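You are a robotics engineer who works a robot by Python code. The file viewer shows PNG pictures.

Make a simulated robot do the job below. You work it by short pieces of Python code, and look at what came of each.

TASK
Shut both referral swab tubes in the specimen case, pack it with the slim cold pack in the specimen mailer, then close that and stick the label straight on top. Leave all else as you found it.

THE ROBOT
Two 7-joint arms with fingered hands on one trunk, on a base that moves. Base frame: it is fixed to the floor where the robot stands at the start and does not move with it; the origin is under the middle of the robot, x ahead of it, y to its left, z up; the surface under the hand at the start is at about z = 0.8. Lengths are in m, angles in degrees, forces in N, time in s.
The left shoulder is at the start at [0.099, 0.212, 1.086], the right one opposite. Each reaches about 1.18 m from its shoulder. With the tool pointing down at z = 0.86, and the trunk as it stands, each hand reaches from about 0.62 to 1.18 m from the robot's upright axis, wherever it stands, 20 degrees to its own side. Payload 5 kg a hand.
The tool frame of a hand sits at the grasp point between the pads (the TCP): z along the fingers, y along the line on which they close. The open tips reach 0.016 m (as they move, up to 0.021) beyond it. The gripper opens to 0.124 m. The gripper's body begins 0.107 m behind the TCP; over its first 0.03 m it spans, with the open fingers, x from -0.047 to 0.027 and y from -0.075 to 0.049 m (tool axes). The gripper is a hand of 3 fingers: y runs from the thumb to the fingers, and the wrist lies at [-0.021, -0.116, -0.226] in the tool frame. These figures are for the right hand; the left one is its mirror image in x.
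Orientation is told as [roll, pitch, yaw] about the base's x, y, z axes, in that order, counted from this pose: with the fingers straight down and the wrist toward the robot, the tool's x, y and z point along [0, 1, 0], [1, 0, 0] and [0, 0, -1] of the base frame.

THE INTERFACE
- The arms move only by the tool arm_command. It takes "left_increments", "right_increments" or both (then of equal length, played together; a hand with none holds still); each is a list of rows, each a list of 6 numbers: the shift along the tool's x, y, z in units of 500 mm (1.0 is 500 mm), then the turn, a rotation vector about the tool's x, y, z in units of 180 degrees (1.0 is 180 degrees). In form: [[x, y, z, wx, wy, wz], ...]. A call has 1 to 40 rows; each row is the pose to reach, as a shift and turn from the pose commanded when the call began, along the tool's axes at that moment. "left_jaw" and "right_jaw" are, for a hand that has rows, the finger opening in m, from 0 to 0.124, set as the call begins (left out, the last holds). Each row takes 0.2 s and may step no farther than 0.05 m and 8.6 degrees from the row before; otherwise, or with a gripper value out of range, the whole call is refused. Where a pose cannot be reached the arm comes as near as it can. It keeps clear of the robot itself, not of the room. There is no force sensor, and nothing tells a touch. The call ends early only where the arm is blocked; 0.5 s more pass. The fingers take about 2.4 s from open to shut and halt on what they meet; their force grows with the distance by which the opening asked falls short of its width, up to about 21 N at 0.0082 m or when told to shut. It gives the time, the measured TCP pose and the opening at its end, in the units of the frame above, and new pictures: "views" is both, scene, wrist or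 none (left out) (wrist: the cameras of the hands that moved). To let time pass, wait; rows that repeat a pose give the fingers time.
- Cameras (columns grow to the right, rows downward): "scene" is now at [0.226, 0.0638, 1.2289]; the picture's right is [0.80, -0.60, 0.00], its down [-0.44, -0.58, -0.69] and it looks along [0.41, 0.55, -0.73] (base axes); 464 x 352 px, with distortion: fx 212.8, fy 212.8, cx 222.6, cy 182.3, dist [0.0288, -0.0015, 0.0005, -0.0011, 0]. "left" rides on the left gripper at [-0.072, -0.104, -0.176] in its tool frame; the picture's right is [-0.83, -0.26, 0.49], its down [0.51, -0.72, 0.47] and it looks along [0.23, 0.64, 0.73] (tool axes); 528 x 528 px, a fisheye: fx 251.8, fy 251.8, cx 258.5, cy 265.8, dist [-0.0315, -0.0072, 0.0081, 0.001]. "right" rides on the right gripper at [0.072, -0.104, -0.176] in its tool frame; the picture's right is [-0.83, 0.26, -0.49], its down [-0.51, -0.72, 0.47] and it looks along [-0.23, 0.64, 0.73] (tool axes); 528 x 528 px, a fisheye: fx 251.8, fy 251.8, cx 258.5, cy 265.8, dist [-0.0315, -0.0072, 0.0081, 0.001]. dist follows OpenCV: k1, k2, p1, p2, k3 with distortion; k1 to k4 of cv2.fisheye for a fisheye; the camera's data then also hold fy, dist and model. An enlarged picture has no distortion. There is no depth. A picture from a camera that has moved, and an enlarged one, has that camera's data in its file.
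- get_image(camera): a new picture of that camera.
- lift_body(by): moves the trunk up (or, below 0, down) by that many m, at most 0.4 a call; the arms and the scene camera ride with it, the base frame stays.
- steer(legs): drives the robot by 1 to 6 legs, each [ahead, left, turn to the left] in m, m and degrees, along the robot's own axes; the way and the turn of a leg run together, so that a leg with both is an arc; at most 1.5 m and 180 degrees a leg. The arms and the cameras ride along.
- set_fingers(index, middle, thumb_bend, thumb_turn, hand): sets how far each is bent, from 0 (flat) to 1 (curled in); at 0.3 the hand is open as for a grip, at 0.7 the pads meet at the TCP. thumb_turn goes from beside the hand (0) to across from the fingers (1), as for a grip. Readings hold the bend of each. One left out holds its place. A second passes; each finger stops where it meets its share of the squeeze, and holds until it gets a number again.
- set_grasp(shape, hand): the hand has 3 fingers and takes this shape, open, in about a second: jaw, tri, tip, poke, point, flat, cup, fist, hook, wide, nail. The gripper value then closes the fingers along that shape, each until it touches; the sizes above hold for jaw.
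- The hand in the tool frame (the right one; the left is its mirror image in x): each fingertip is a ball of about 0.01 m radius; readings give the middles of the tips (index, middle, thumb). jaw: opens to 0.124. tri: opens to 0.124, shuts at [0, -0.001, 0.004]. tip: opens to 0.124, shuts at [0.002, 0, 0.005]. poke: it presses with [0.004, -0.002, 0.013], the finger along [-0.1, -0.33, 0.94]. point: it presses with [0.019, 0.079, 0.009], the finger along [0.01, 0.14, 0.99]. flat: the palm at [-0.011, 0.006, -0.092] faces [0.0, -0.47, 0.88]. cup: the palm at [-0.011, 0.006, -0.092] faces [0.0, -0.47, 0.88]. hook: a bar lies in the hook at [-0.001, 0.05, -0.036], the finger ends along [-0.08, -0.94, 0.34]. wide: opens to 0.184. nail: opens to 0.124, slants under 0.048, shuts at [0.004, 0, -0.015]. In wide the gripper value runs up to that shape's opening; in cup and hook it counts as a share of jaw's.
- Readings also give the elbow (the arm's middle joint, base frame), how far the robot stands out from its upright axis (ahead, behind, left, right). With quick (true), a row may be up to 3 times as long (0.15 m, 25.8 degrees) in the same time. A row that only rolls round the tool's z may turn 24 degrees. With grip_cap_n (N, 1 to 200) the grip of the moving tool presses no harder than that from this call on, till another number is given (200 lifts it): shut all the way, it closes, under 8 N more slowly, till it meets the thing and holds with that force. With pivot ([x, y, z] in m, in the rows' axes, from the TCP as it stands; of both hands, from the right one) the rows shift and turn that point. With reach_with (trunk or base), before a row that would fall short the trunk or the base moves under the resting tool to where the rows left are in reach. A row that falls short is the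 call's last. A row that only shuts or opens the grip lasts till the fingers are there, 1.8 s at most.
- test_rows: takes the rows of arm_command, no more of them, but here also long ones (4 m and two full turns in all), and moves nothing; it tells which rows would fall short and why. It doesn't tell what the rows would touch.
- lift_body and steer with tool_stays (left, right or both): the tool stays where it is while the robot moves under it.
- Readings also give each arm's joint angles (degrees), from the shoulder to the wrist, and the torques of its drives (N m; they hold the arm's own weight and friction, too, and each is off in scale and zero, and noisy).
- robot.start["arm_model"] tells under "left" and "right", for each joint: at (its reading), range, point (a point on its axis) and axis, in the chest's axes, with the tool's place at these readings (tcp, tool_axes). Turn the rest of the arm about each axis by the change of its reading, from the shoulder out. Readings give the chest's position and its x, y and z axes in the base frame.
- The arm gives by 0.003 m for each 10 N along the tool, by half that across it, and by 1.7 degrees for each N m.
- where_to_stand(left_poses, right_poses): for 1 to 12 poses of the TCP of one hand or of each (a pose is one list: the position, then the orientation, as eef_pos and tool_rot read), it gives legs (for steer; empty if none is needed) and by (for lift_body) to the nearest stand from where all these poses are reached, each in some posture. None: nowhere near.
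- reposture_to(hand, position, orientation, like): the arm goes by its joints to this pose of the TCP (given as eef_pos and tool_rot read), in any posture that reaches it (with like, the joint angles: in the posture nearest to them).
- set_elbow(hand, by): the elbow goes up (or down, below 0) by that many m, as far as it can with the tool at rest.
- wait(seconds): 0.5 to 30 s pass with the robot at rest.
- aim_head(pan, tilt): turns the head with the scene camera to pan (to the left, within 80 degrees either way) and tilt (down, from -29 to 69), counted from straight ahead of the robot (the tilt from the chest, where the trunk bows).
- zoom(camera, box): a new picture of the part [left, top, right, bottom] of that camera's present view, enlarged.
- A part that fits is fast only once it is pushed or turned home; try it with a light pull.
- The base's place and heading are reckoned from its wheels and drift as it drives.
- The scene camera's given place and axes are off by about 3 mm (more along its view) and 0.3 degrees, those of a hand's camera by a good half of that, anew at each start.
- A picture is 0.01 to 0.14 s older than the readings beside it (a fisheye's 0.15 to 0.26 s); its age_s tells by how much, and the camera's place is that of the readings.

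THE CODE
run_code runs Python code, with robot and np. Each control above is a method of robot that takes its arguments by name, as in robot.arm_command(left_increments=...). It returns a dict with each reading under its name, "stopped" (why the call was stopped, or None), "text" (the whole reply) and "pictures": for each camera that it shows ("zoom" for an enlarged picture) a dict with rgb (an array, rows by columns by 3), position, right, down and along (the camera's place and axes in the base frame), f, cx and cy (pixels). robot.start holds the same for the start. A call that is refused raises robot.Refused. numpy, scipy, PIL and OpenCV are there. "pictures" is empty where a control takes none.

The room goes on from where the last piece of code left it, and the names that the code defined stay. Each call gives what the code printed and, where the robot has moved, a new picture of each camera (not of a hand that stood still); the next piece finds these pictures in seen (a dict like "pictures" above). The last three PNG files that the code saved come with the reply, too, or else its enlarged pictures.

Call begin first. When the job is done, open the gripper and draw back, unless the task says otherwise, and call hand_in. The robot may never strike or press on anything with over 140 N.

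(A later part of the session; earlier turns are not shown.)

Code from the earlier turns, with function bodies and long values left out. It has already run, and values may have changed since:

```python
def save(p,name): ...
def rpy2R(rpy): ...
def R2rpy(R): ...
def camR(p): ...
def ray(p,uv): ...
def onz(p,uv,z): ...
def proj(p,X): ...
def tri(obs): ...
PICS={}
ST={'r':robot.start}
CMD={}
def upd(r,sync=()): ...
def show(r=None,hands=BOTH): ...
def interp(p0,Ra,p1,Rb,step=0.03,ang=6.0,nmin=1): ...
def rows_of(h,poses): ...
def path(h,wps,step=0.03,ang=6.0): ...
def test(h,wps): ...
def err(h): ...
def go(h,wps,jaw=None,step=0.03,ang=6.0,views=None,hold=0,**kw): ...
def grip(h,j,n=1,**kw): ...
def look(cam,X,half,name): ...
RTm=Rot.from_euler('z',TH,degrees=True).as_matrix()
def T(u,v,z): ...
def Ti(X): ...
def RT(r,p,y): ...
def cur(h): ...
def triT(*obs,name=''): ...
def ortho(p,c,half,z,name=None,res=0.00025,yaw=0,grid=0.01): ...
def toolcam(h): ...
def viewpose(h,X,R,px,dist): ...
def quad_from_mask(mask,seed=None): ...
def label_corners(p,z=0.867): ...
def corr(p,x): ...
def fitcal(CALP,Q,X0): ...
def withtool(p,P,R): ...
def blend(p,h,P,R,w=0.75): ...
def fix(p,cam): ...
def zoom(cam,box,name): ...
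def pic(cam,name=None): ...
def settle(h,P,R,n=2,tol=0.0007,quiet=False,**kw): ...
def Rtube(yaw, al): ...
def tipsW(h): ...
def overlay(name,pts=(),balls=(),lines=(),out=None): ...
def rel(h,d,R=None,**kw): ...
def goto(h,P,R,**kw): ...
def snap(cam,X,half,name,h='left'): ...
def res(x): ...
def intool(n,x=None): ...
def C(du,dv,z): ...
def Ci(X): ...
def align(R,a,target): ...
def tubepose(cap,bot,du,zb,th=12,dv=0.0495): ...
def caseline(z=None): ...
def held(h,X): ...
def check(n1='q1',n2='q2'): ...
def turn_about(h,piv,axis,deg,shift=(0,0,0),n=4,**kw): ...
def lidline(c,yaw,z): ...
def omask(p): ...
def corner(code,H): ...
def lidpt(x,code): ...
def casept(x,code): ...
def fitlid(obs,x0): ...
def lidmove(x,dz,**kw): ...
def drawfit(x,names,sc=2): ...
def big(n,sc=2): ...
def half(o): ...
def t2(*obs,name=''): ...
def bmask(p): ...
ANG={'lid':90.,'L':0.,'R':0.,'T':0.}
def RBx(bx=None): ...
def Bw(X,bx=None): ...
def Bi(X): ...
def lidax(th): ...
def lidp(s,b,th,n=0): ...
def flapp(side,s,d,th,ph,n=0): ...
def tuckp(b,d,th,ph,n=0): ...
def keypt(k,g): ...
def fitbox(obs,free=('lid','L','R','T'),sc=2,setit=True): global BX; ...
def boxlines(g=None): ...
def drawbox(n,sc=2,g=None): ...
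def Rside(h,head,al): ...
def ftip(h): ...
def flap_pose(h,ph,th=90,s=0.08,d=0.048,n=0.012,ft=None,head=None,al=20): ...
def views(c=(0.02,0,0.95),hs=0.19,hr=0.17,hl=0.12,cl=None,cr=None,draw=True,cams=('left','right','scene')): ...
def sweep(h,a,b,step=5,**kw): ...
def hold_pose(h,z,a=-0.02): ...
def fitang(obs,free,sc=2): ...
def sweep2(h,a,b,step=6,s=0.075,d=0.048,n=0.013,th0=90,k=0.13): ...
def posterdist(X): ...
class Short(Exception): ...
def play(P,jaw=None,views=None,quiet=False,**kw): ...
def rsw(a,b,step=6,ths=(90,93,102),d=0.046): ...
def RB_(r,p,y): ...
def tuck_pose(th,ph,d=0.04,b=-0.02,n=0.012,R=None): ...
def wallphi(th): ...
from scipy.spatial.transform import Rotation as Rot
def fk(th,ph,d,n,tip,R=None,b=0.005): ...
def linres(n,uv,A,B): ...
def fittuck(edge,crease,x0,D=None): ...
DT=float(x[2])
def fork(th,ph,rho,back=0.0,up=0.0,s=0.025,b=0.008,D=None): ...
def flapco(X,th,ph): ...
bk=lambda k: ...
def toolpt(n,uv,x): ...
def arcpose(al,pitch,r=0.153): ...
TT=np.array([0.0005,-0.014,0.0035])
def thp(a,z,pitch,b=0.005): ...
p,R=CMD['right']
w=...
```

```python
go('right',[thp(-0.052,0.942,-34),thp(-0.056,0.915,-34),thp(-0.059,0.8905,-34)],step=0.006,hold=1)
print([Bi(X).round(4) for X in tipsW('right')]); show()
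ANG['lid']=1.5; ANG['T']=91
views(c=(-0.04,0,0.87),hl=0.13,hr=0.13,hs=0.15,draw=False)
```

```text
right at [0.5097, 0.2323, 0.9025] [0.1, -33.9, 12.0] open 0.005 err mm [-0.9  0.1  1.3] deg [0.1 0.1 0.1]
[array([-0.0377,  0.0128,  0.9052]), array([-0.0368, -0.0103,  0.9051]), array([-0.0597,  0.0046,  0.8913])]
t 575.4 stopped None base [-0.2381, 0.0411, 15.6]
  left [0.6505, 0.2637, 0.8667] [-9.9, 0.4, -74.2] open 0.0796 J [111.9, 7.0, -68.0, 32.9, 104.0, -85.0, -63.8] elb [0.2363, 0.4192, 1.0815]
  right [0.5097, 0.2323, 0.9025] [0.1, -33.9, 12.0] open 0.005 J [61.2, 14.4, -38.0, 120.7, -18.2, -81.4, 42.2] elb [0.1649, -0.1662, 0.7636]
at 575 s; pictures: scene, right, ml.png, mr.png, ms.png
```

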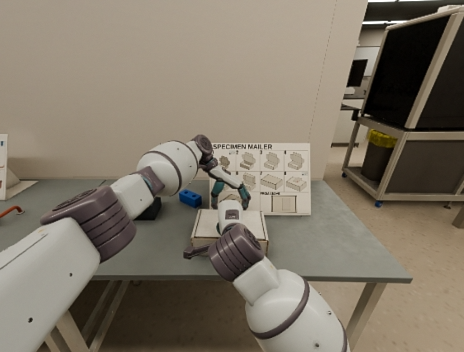

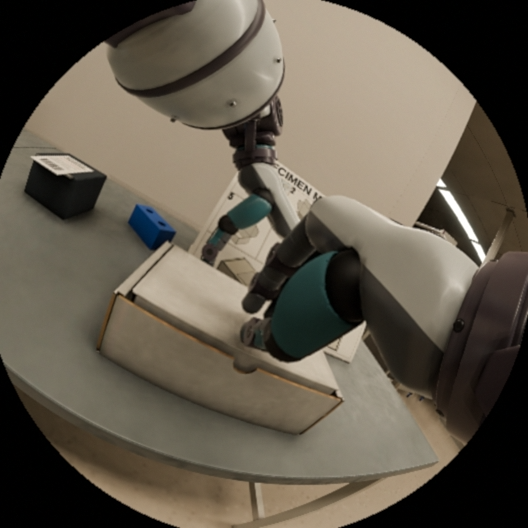

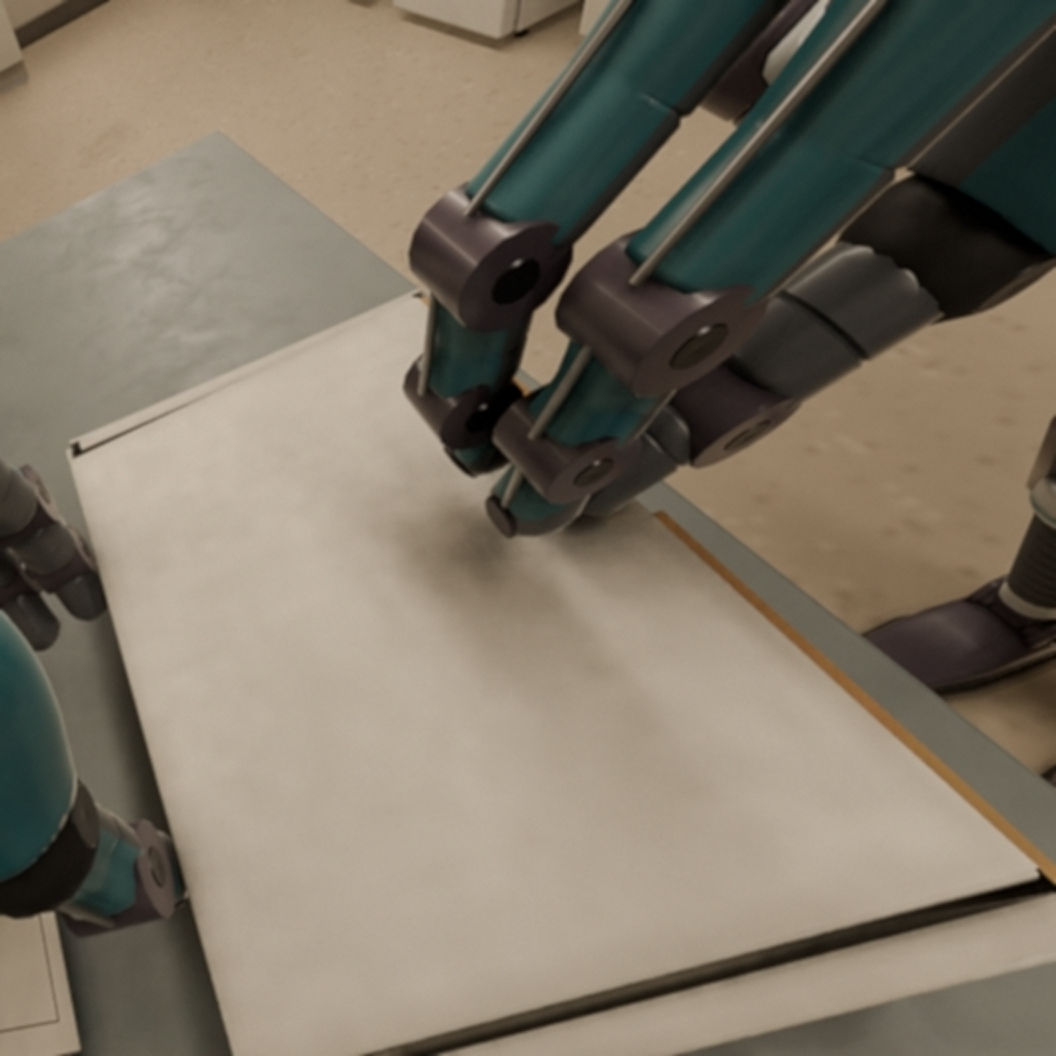

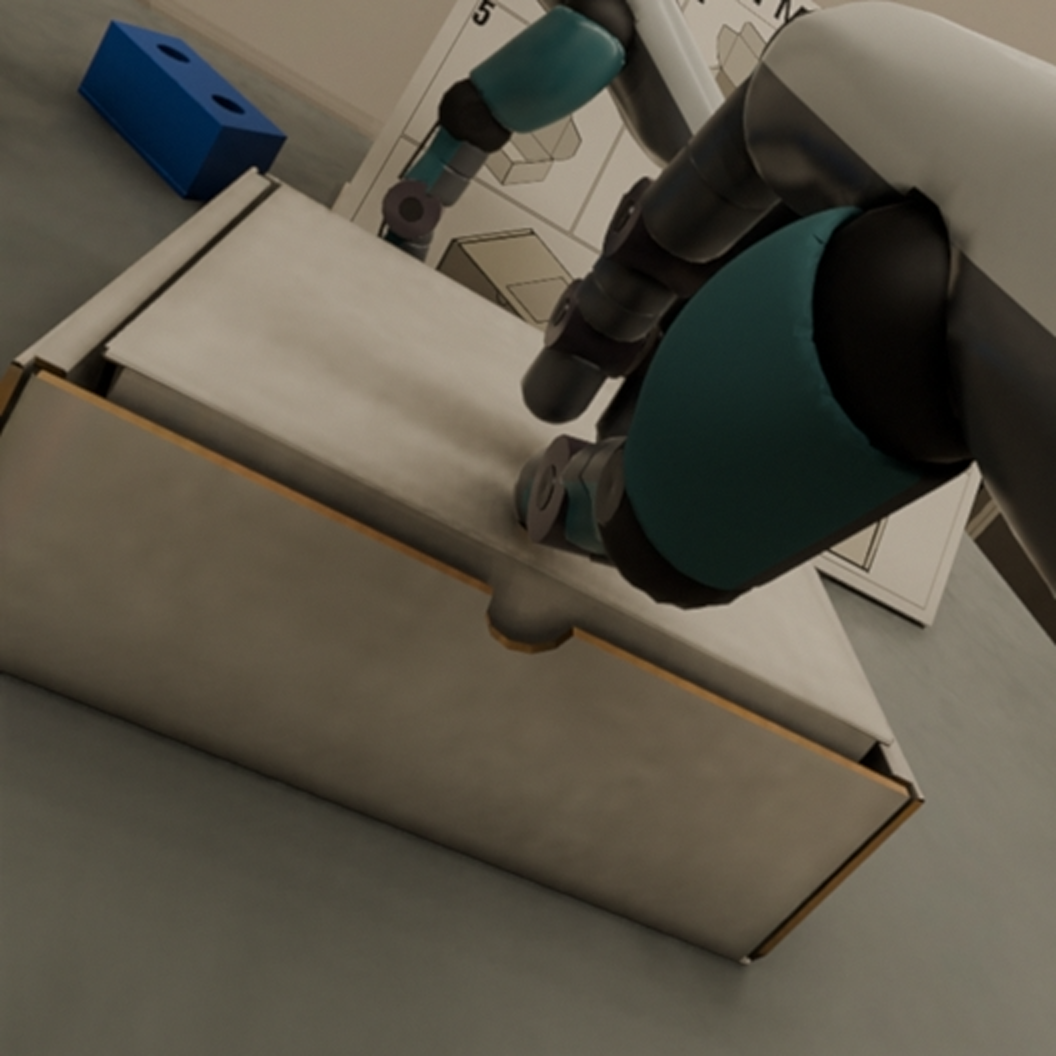

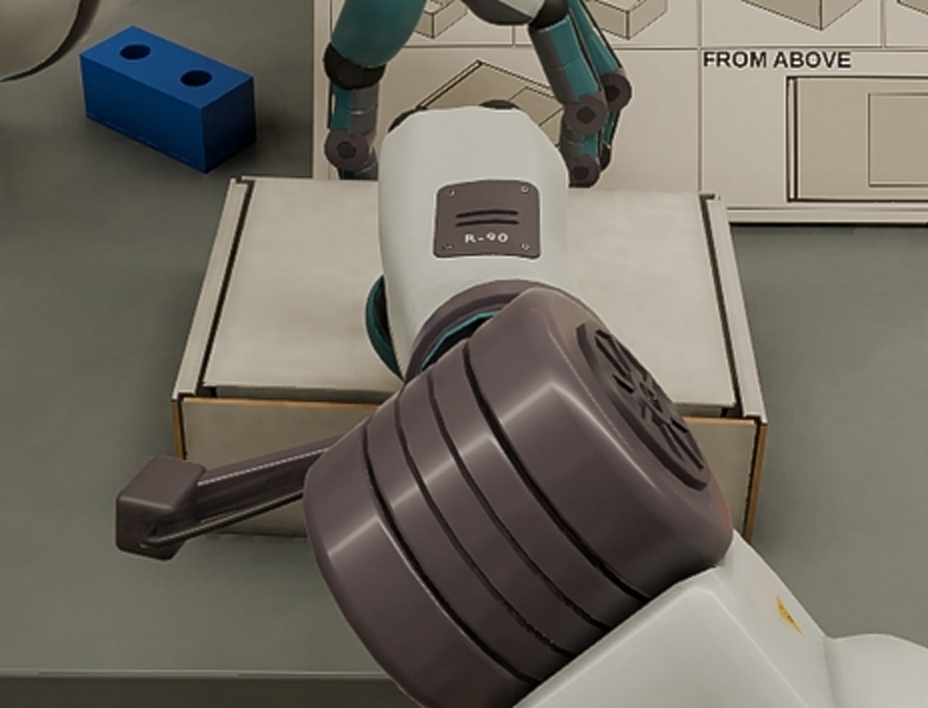

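```python
go('right',[thp(-0.059,0.884,-34)],step=0.002,hold=4)
print([Bi(X).round(4) for X in tipsW('right')])
look('right',Bw([-0.06,0.06,0.875]),0.07,'a'); big('a')
go('right',[thp(-0.059,0.91,-34),thp(-0.10,0.94,-40,b=-0.03)],step=0.012,hold=1)
upd(robot.wait(seconds=3))
look('right',Bw([-0.06,0.0,0.875]),0.13,'b'); big('b')
look('left',Bw([-0.03,0.1,0.875]),0.08,'c'); big('c')
```

```text
right at [0.5089, 0.2336, 0.8952] [0.1, -33.9, 12.0] open 0.004 err mm [-1.7  1.4  0.5] deg [0.1 0.1 0.1]
[array([-0.0382,  0.0143,  0.8979]), array([-0.0373, -0.0088,  0.8978]), array([-0.0587,  0.007 ,  0.8845])]
right at [0.4752, 0.188, 0.9527] [0.3, -39.7, 12.0] open 0.0044 err mm [-1.4 -1.2  1. ] deg [0.2 0.3 0.2]
at 583 s; pictures: scene, right, a.png, b.png, c.png
```

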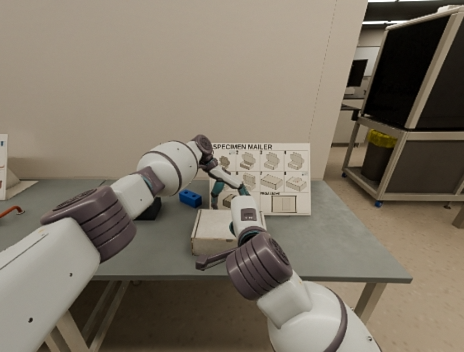

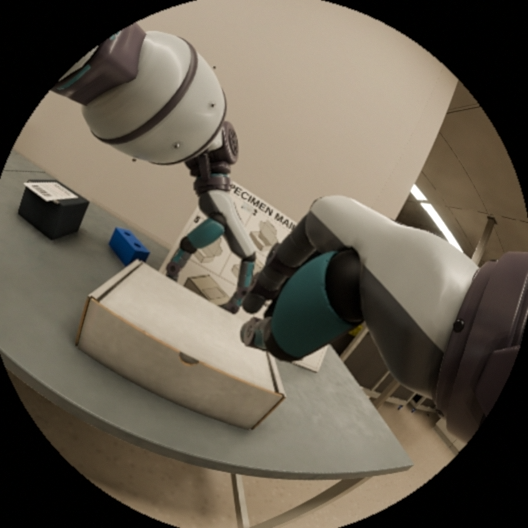

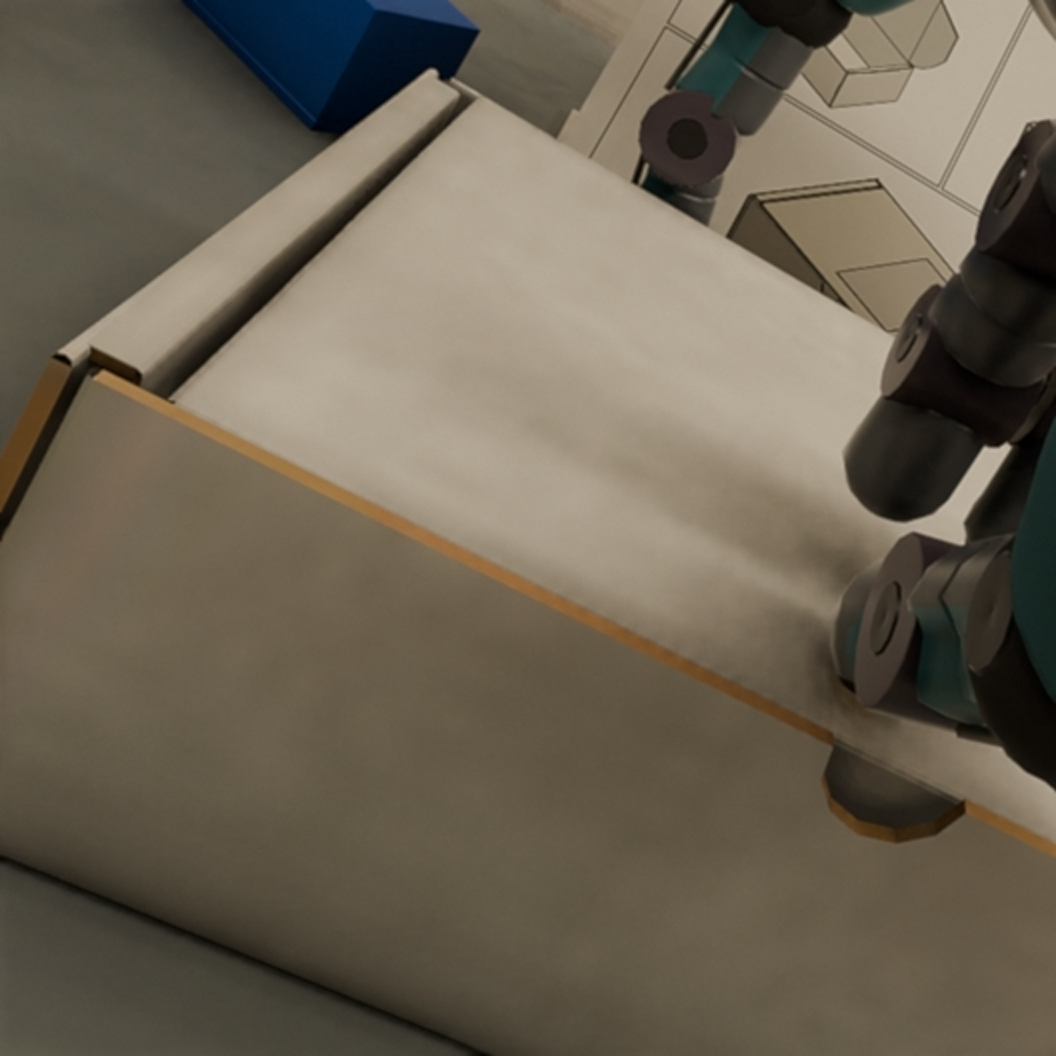

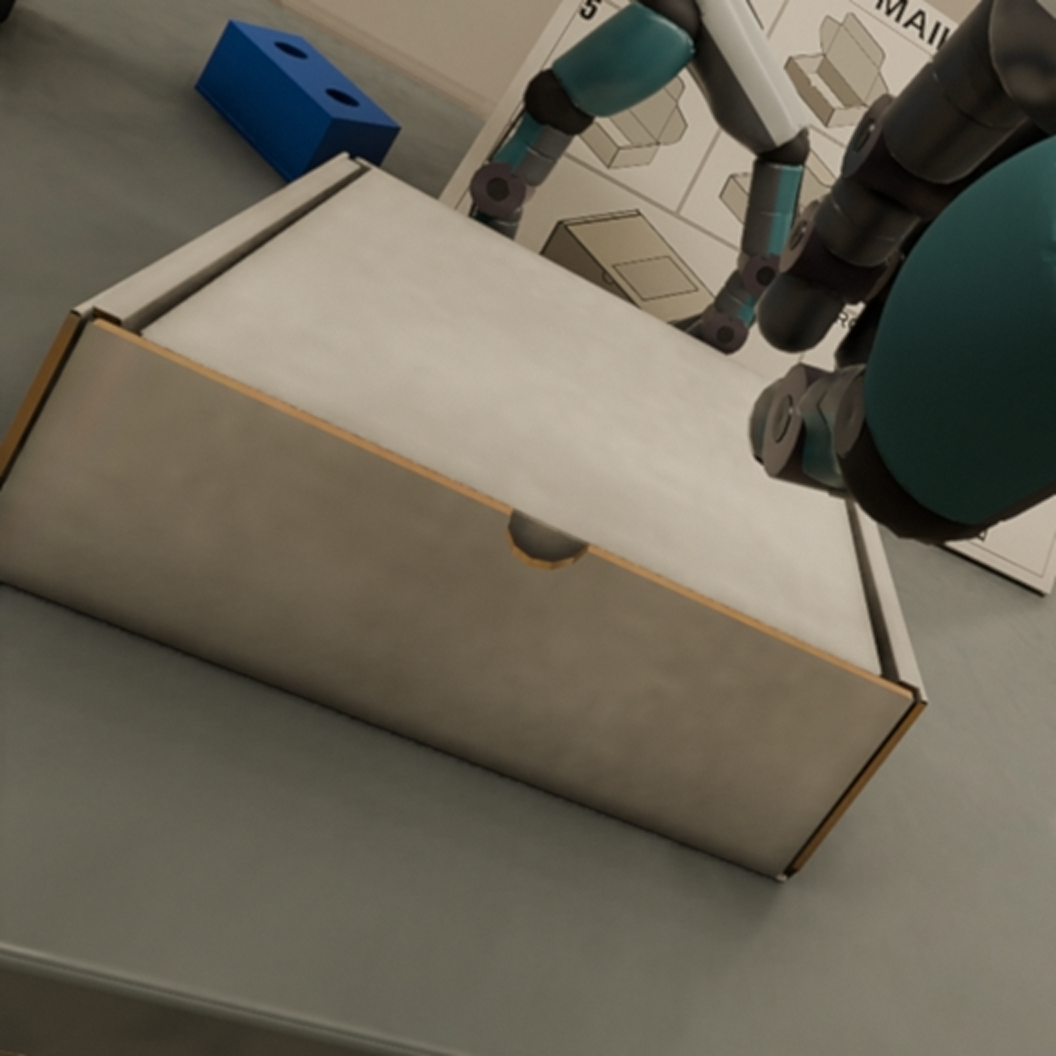

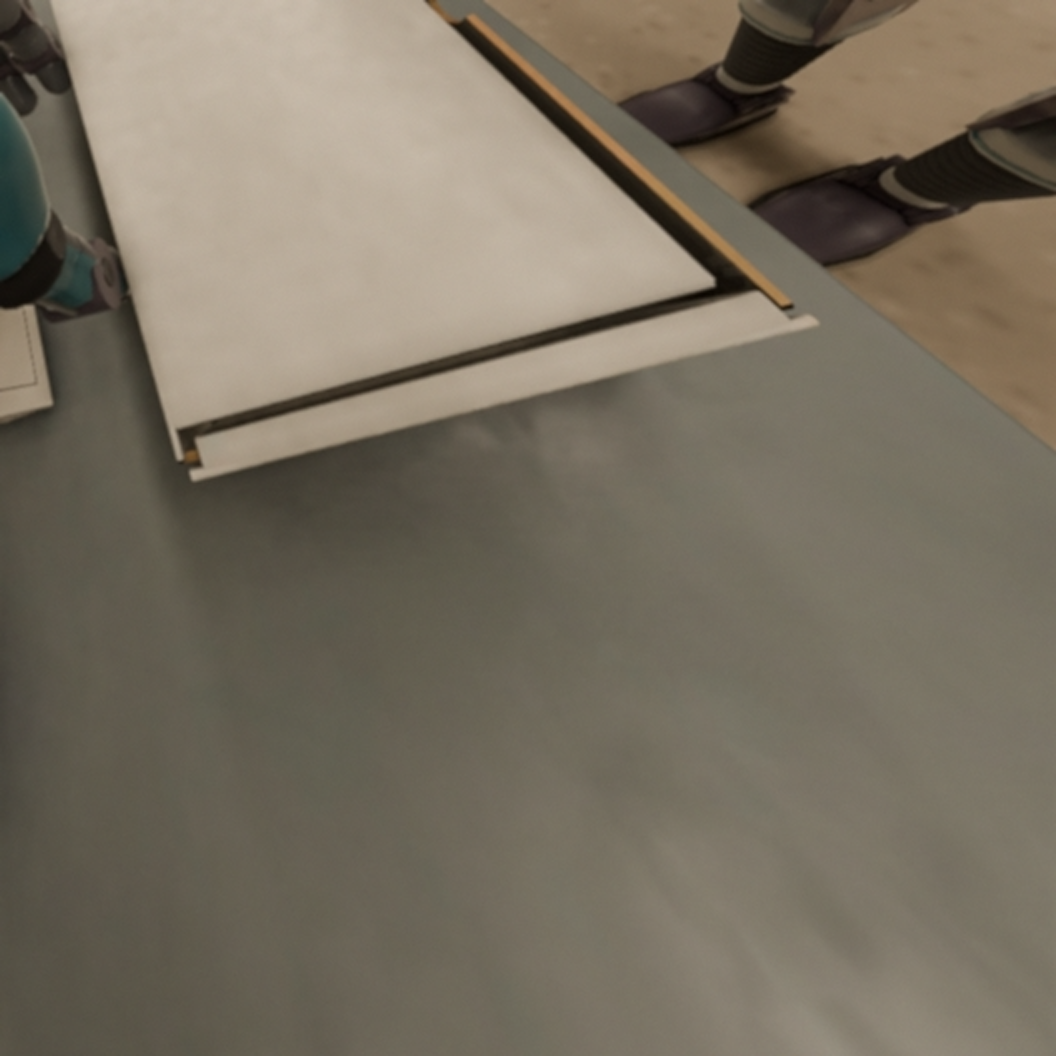

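```python
p,R=CMD['left']
w=[(p+RBx()@np.array([0.006,0,0.0]),R),(p+RBx()@np.array([0.008,0,0.07]),R),(T(0.64,0.26,1.0),RT(0,0,-60)),(T(0.60,0.44,0.99),RT(0,-30,-10)),(T(0.60,0.47,0.96),RT(0,-45,0))]
print(test('left',w))
pr,Rr_=CMD['right']
wr=[(T(0.50,-0.12,1.0),RT(0,-40,0))]
print(test('right',wr))
```

```text
every row is in reach
left fingertips at the last pose, as now bent (base frame): [[0.491, 0.616, 0.989], [0.485, 0.64, 0.989], [0.42, 0.605, 0.919]]
every row is in reach
right fingertips at the last pose, as now bent (base frame): [[0.523, 0.029, 1.004], [0.529, 0.007, 1.004], [0.505, 0.016, 0.988]]
at 583 s; pictures: scene
```

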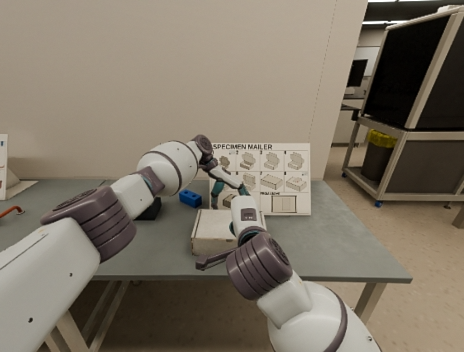

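```python
go('right',wr,step=0.03)
go('left',w[:2],step=0.015,quiet=True)
go('left',w[2:],step=0.035,ang=7,hold=1)
show()
look('left',T(0.73,0.44,0.86),0.10,'a'); big('a')
look('scene',T(0.73,0.44,0.86),0.12,'b'); big('b')
look('right',T(0.73,0.44,0.86),0.12,'c'); big('c')
```

```text
right at [0.5127, 0.0169, 1.0004] [0.2, -39.9, 15.5] open 0.0044 err mm [-1.2 -1.1  0.4] deg [0.1 0.1 0.1]
left at [0.453, 0.6168, 0.9569] [-0.5, -45.0, 16.1] open 0.0795 err mm [ 0.4  3.6 -3.1] deg [-0.3 -0.1  0.2]
t 590.4 stopped None base [-0.2381, 0.0411, 15.6]
  left [0.453, 0.6168, 0.9569] [-0.5, -45.0, 16.1] open 0.0795 J [73.7, 71.0, -49.7, 117.6, -2.9, -42.2, 80.4] elb [-0.1995, 0.7318, 1.0382]
  right [0.5125, 0.0195, 1.0024] [0.2, -39.7, 15.4] open 0.0044 J [54.2, 38.7, -16.4, 136.9, 6.9, -73.6, 39.3] elb [0.1429, -0.3752, 0.8198]
at 590 s; pictures: scene, right, left, a.png, b.png, c.png
```

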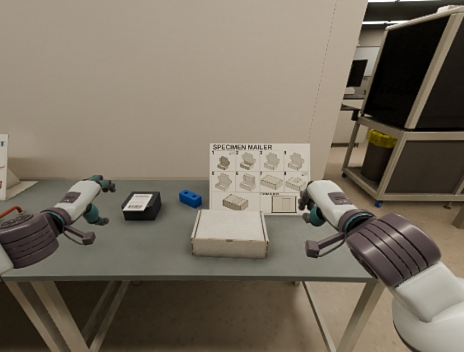

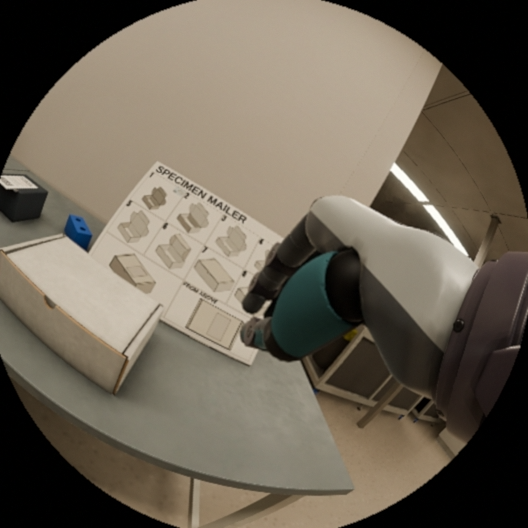

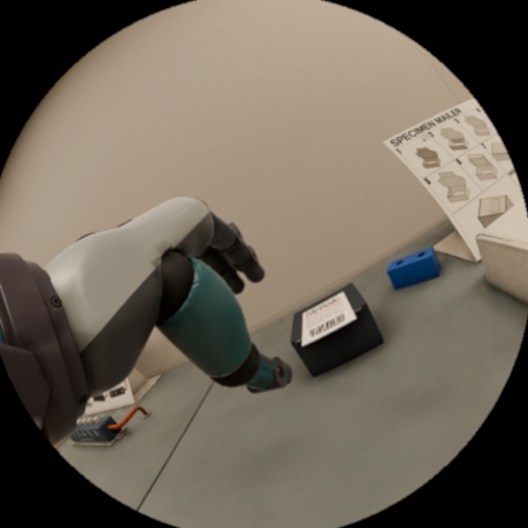

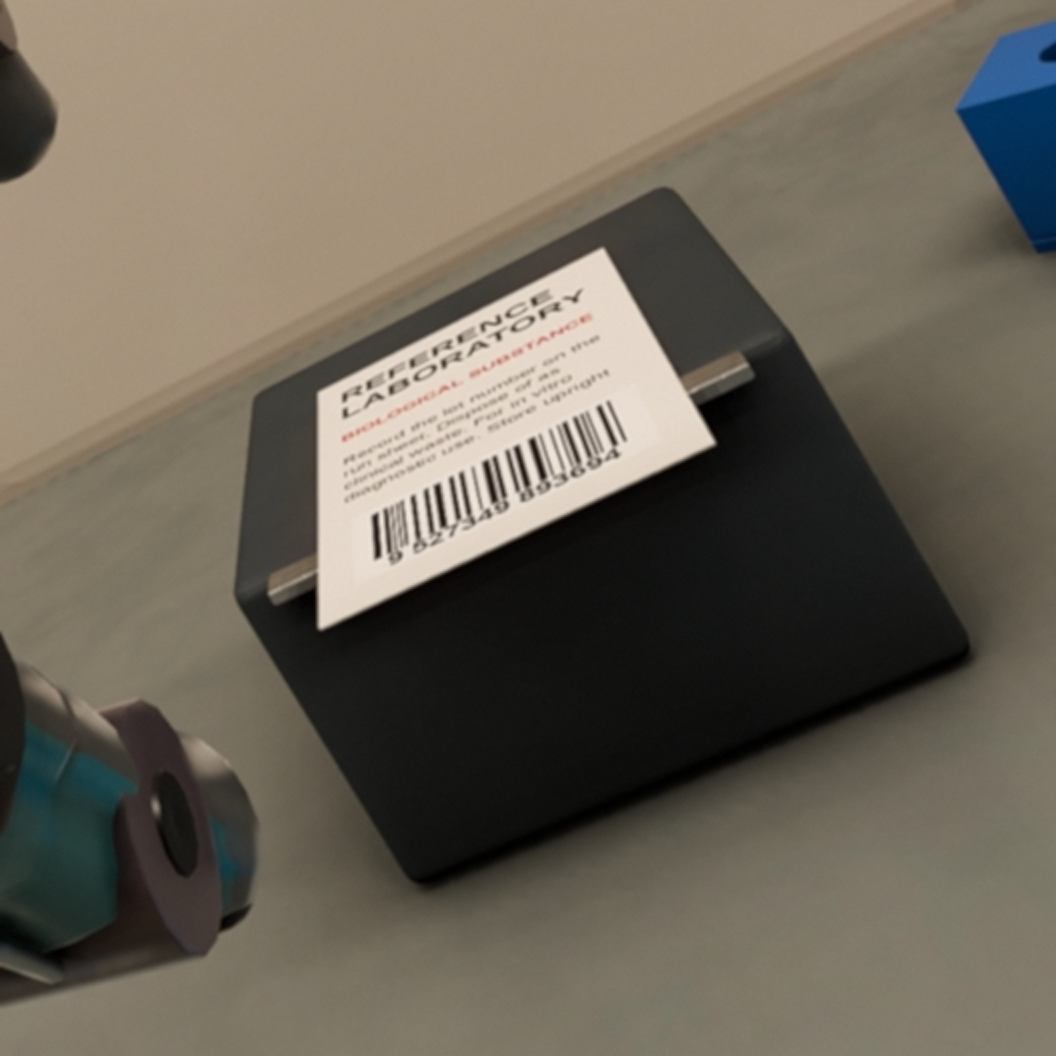

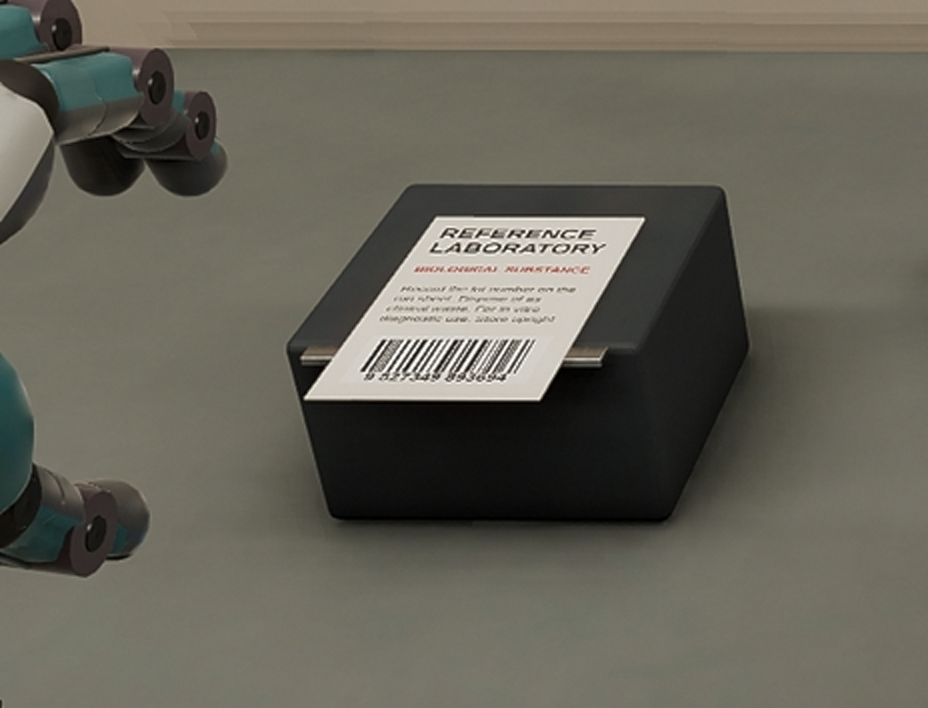

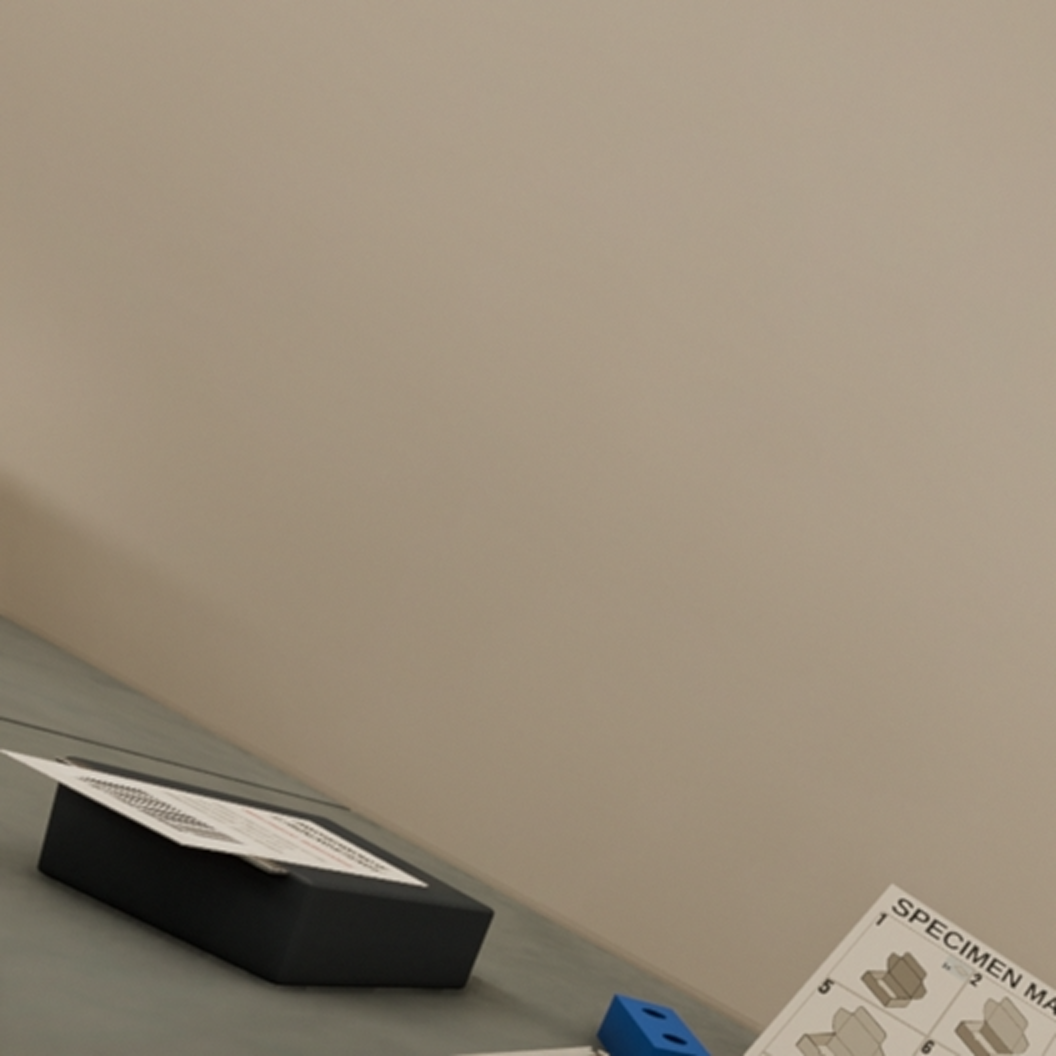

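```python
def tri2(*obs): return triT(*[(n,(np.array(uv)+0.5)/2-0.5) for n,uv in obs])
NL=tri2(('a',(319,629)),('b',(304,400)))
NR=tri2(('a',(717,443)),('b',(541,400)),('c',(186,846)))
FR=tri2(('a',(604,248)),('b',(645,217)),('c',(428,885)))
FL=tri2(('a',(319,392)),('b',(436,216)))
BR=tri2(('a',(751,367)),('b',(603,358)))
BL=tri2(('a',(269,591)),('b',(301,357)))
print(NL,NR,FR,FL,BR,BL,sep='\n')
look('right',T(0.79,-0.05,0.9),0.2,'d'); big('d')
```

```text
 [0.6812 0.4749 0.8745] [0.0001, 0.0001]
 [0.6833 0.3992 0.8734] [0.0006, 0.0006, 0.001]
 [0.7949 0.3978 0.875 ] [0.0008, 0.0004, 0.0011]
 [0.7962 0.4737 0.8744] [0.0001, 0.0001]
 [0.708  0.3871 0.8717] [0.0005, 0.0005]
 [0.7065 0.4862 0.8739] [0.0002, 0.0002]
[0.6812 0.4749 0.8745]
[0.6833 0.3992 0.8734]
[0.7949 0.3978 0.875 ]
[0.7962 0.4737 0.8744]
[0.708  0.3871 0.8717]
[0.7065 0.4862 0.8739]
at 590 s; pictures: d.png
```

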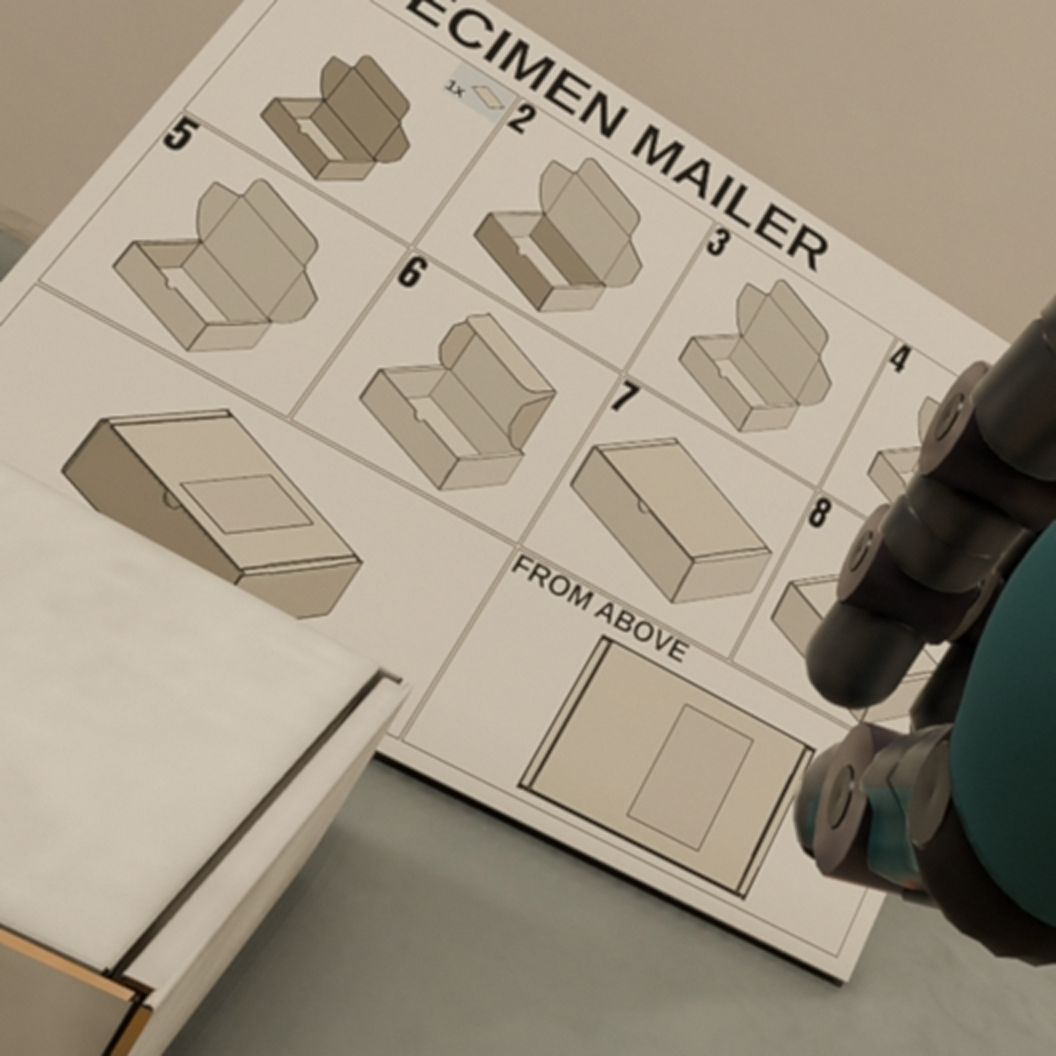

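```python
for j in robot.start['arm_model']['left']['joints'] if isinstance(robot.start['arm_model']['left'],dict) and 'joints' in robot.start['arm_model']['left'] else [robot.start['arm_model']['left']]:
    print(j if not isinstance(j,dict) else {k:j[k] for k in j if k in('range','at')})
def Rpu(dep,yaw=-0.6,roll=180):
    return RT(0,-(90-dep),yaw)@Rot.from_euler('z',roll,degrees=True).as_matrix()
P1=T(0.60,0.44,0.98)
for sg in (1,-1):
    w=[(P1,Rpu(30,roll=sg*a)) for a in (0,60,120,180)]+[(T(0.66,0.436,0.876),Rpu(5)),(T(0.69,0.436,0.876),Rpu(5)),(T(0.68,0.436,0.95),Rpu(22)),(T(0.56,0.06,0.95),Rpu(22)),(T(0.56,0.06,0.91),Rpu(22))]
    print(sg,test('left',w))
w=[(T(0.66,0.436,0.876),Rpu(26,roll=0)),(T(0.695,0.436,0.876),Rpu(26,roll=0)),(T(0.68,0.436,0.95),Rpu(26,roll=0)),(T(0.56,0.06,0.95),Rpu(22,roll=0)),(T(0.56,0.06,0.91),Rpu(22,roll=0))]
print(test('left',w))
```

```text
{'at': [18.18, 64.13, 56.67, 113.04, 76.21, -94.64, 0.95], 'range': [[-66.0, 170.0], [-23.0, 147.0], [-147.0, 147.0], [2.0, 144.0], [-164.0, 164.0], [-115.0, 115.0], [-172.0, 172.0]]}
1 left hand would fall short: row 18, 19, 20 (row 18: joint 2, 7 at its end (1 is at the shoulder); short by 0.023 m and 0.0 degrees; another posture of the arm reaches the last pose; with reach_with the robot looks for a place from which the rows are in reach)
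left fingertips at the last pose, as now bent (base frame): [[0.508, 0.214, 0.861], [0.514, 0.189, 0.861], [0.546, 0.215, 0.955]]
-1 left hand would fall short: row 18, 19, 20 (row 18: joint 2, 7 at its end (1 is at the shoulder); short by 0.023 m and 0.0 degrees; another posture of the arm reaches the last pose; with reach_with the robot looks for a place from which the rows are in reach)
left fingertips at the last pose, as now bent (base frame): [[0.508, 0.214, 0.861], [0.514, 0.189, 0.861], [0.546, 0.215, 0.955]]
every row is in reach
left fingertips at the last pose, as now bent (base frame): [[0.548, 0.206, 0.952], [0.542, 0.23, 0.953], [0.509, 0.204, 0.86]]
at 590 s; pictures: scene
```

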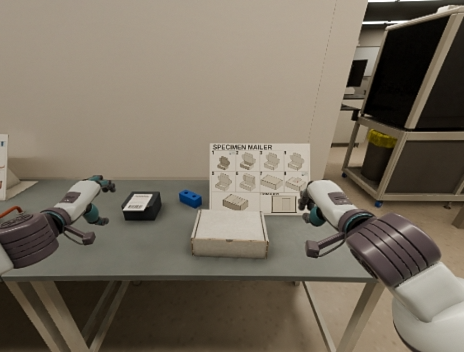

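```python
LAB=np.array([[0.682,0.4745,0.8745],[0.6815,0.3988,0.8745],[0.7955,0.3978,0.8745],[0.796,0.4737,0.8745]])
Rg=RT(0,-65,-0.6)
go('left',[(T(0.62,0.45,0.92),RT(0,-60,0)),(T(0.645,0.4366,0.890),Rg)],jaw=0.022,step=0.02,hold=4)
goto('left',T(0.655,0.4366,0.8765),Rg,step=0.008,hold=1)
r=ST['r']; print('wrist',Ti(np.array(r['left_eef_pos'])+rpy2R(r['left_tool_rot'])@[0.021,-0.116,-0.226]),'elbow',Ti(np.array(r['left_elbow'])) if 'left_elbow' in r else '')
print([Ti(X).round(4) for X in tipsW('left')]); show()
look('left',T(0.685,0.4366,0.8745),0.06,'a'); big('a')
look('right',T(0.55,0.4366,0.86),0.2,'c'); big('c')
look('scene',T(0.66,0.44,0.87),0.12,'b'); big('b')
```

```text
left at [0.5032, 0.5943, 0.8866] [-0.1, -65.0, 15.0] open 0.0221 err mm [-1.7  1.2 -3.4] deg [-0. -0.  0.]
left at [0.5149, 0.5967, 0.8782] [-0.1, -65.0, 15.0] open 0.0219 err mm [-1.3  2.1 -1.7] deg [-0.1 -0.   0. ]
wrist [0.402  0.461  0.8686] elbow [0.0246 0.6894 0.9001]
[array([0.6682, 0.4278, 0.894 ]), array([0.6696, 0.4538, 0.8949]), array([0.6503, 0.437 , 0.8562])]
t 593.3 stopped None base [-0.2381, 0.0411, 15.6]
  left [0.5149, 0.5967, 0.8782] [-0.1, -65.0, 15.0] open 0.0219 J [58.8, 54.0, -42.1, 103.5, -56.1, -36.8, 109.8] elb [-0.1605, 0.6709, 0.9001]
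  right [0.5126, 0.0197, 1.0024] [0.2, -39.7, 15.4] open 0.0044 J [54.5, 38.7, -16.4, 136.9, 7.0, -73.9, 39.3] elb [0.1444, -0.3758, 0.8217]
at 593 s; pictures: scene, left, a.png, c.png, b.png
```

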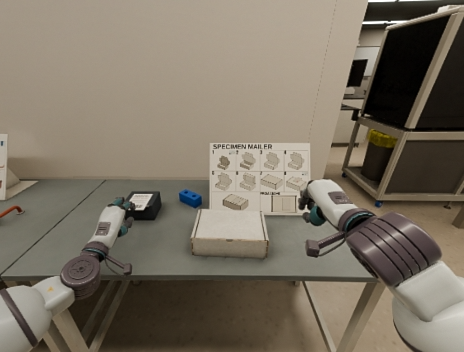

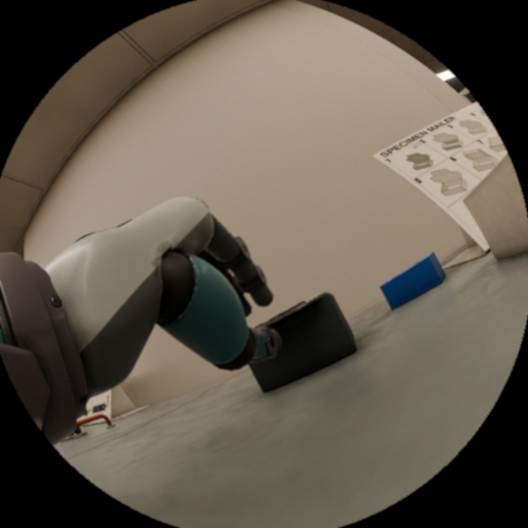

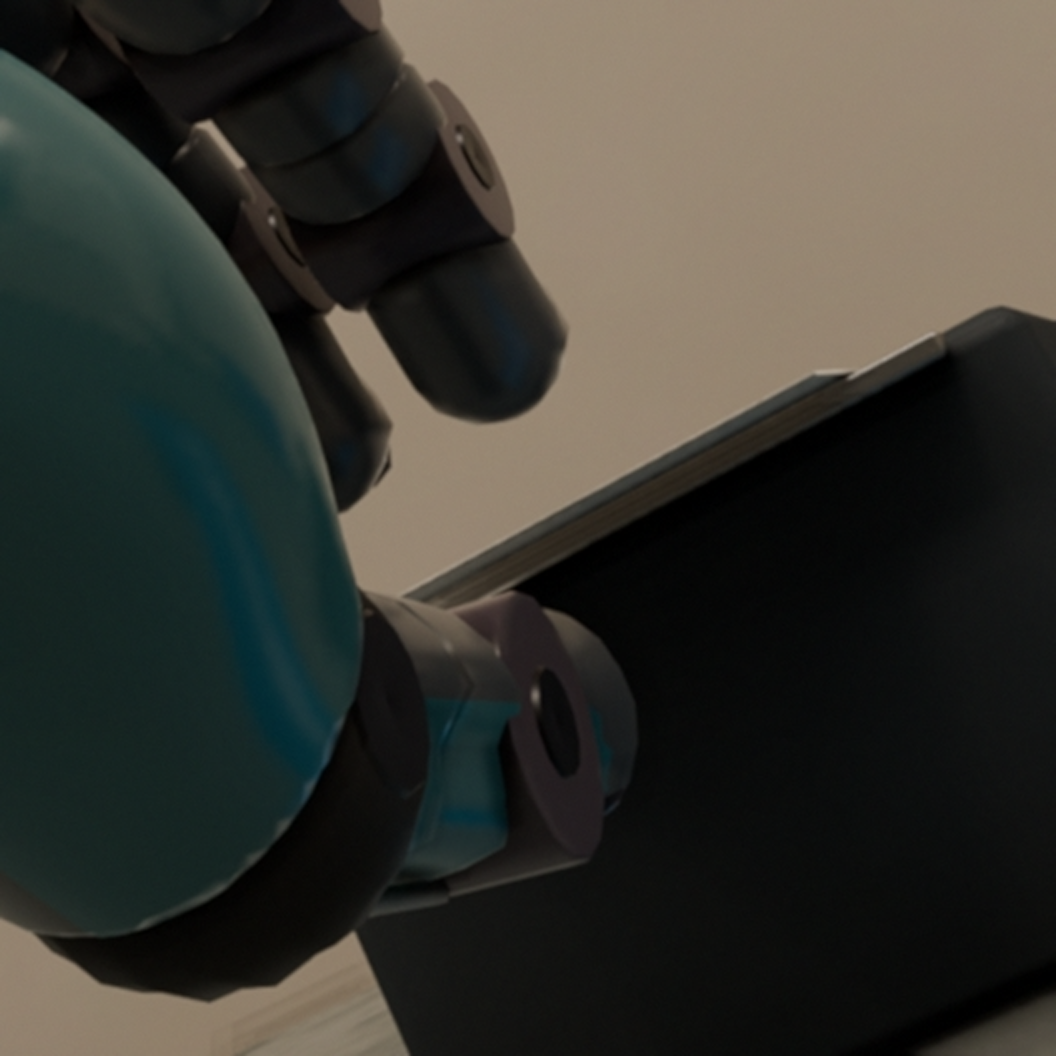

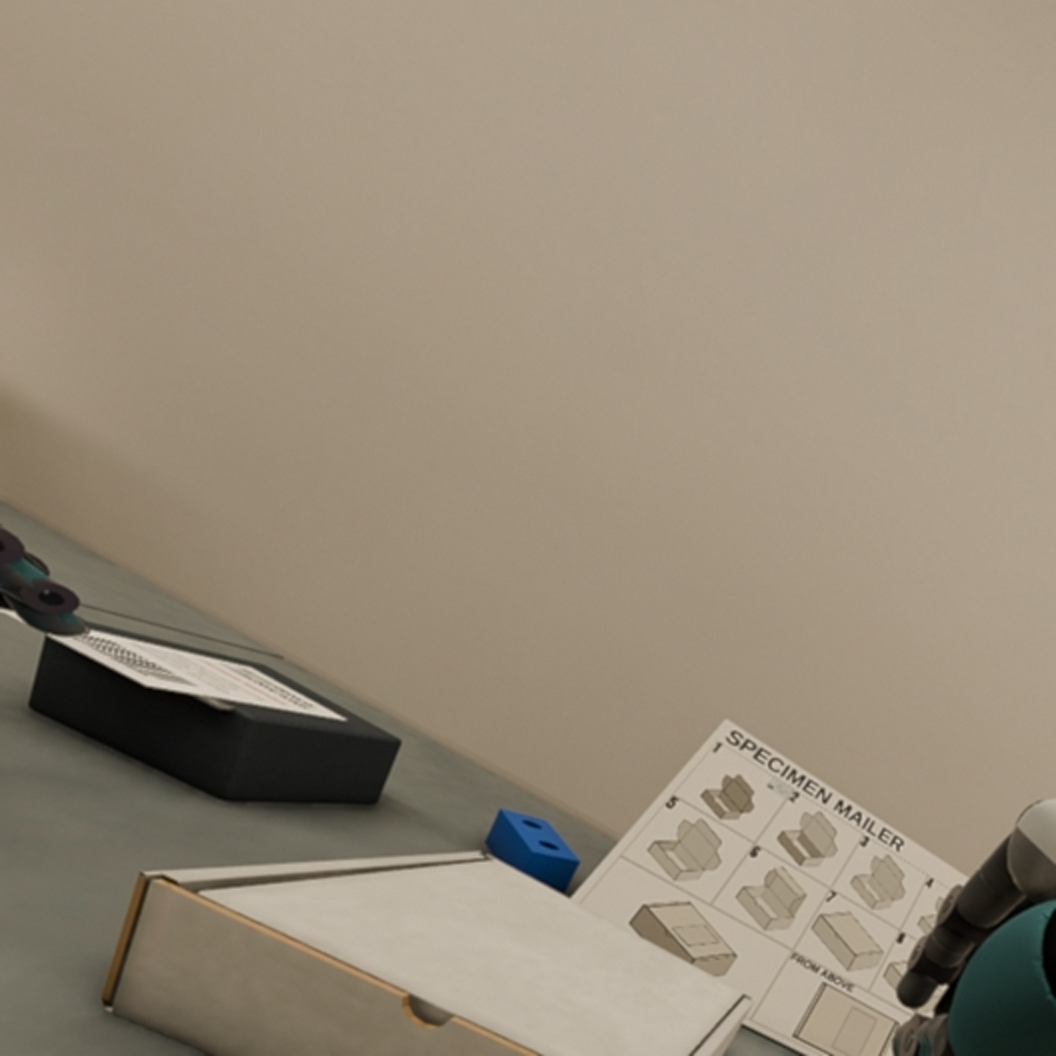

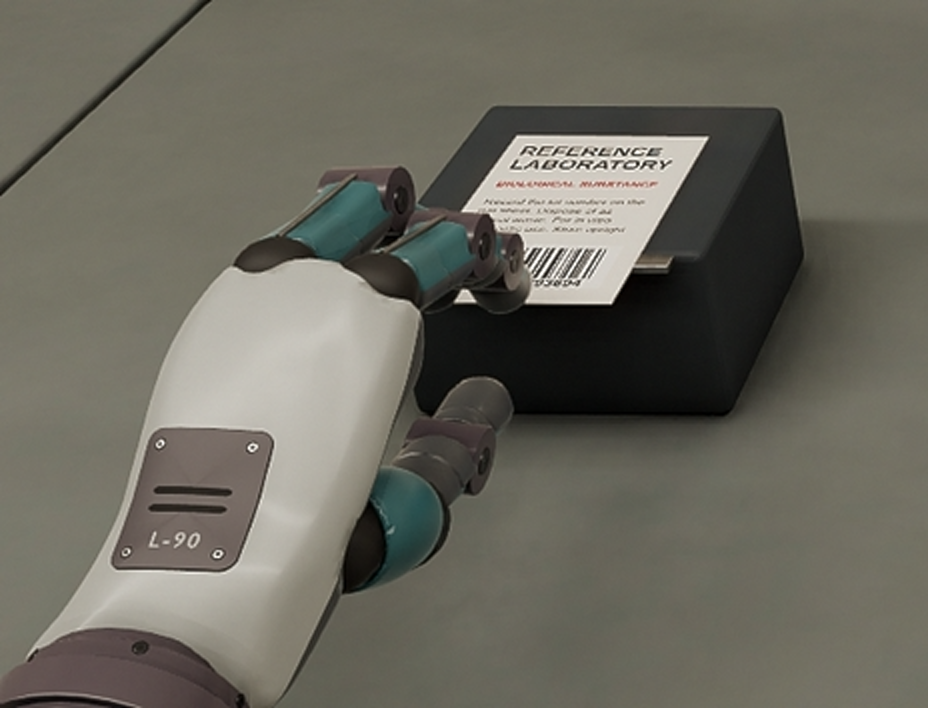

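```python
p=PICS['a']; print((proj(p,T(*LAB[1]))+0.5)*2-0.5, 'seen (813,373)')
rel('left',RTm@np.array([0.038,0,-0.0012]),step=0.008,hold=1)
print(Ti(np.array(ST['r']['left_eef_pos'])),[Ti(X).round(4) for X in tipsW('left')])
look('left',T(0.695,0.4366,0.8745),0.05,'a'); big('a')
look('scene',T(0.70,0.44,0.87),0.10,'b'); big('b')
look('right',T(0.70,0.4366,0.87),0.06,'c'); big('c')
```

```text
[810.5672 359.1145] seen (813,373)
left at [0.5503, 0.6063, 0.8754] [-0.1, -65.0, 15.0] open 0.0219 err mm [-2.5  1.6 -3.3] deg [-0.1 -0.   0. ]
[0.6923 0.4372 0.8754] [array([0.7049, 0.4276, 0.8912]), array([0.7063, 0.4536, 0.8921]), array([0.687 , 0.4368, 0.8534])]
at 595 s; pictures: scene, left, a.png, b.png, c.png
```

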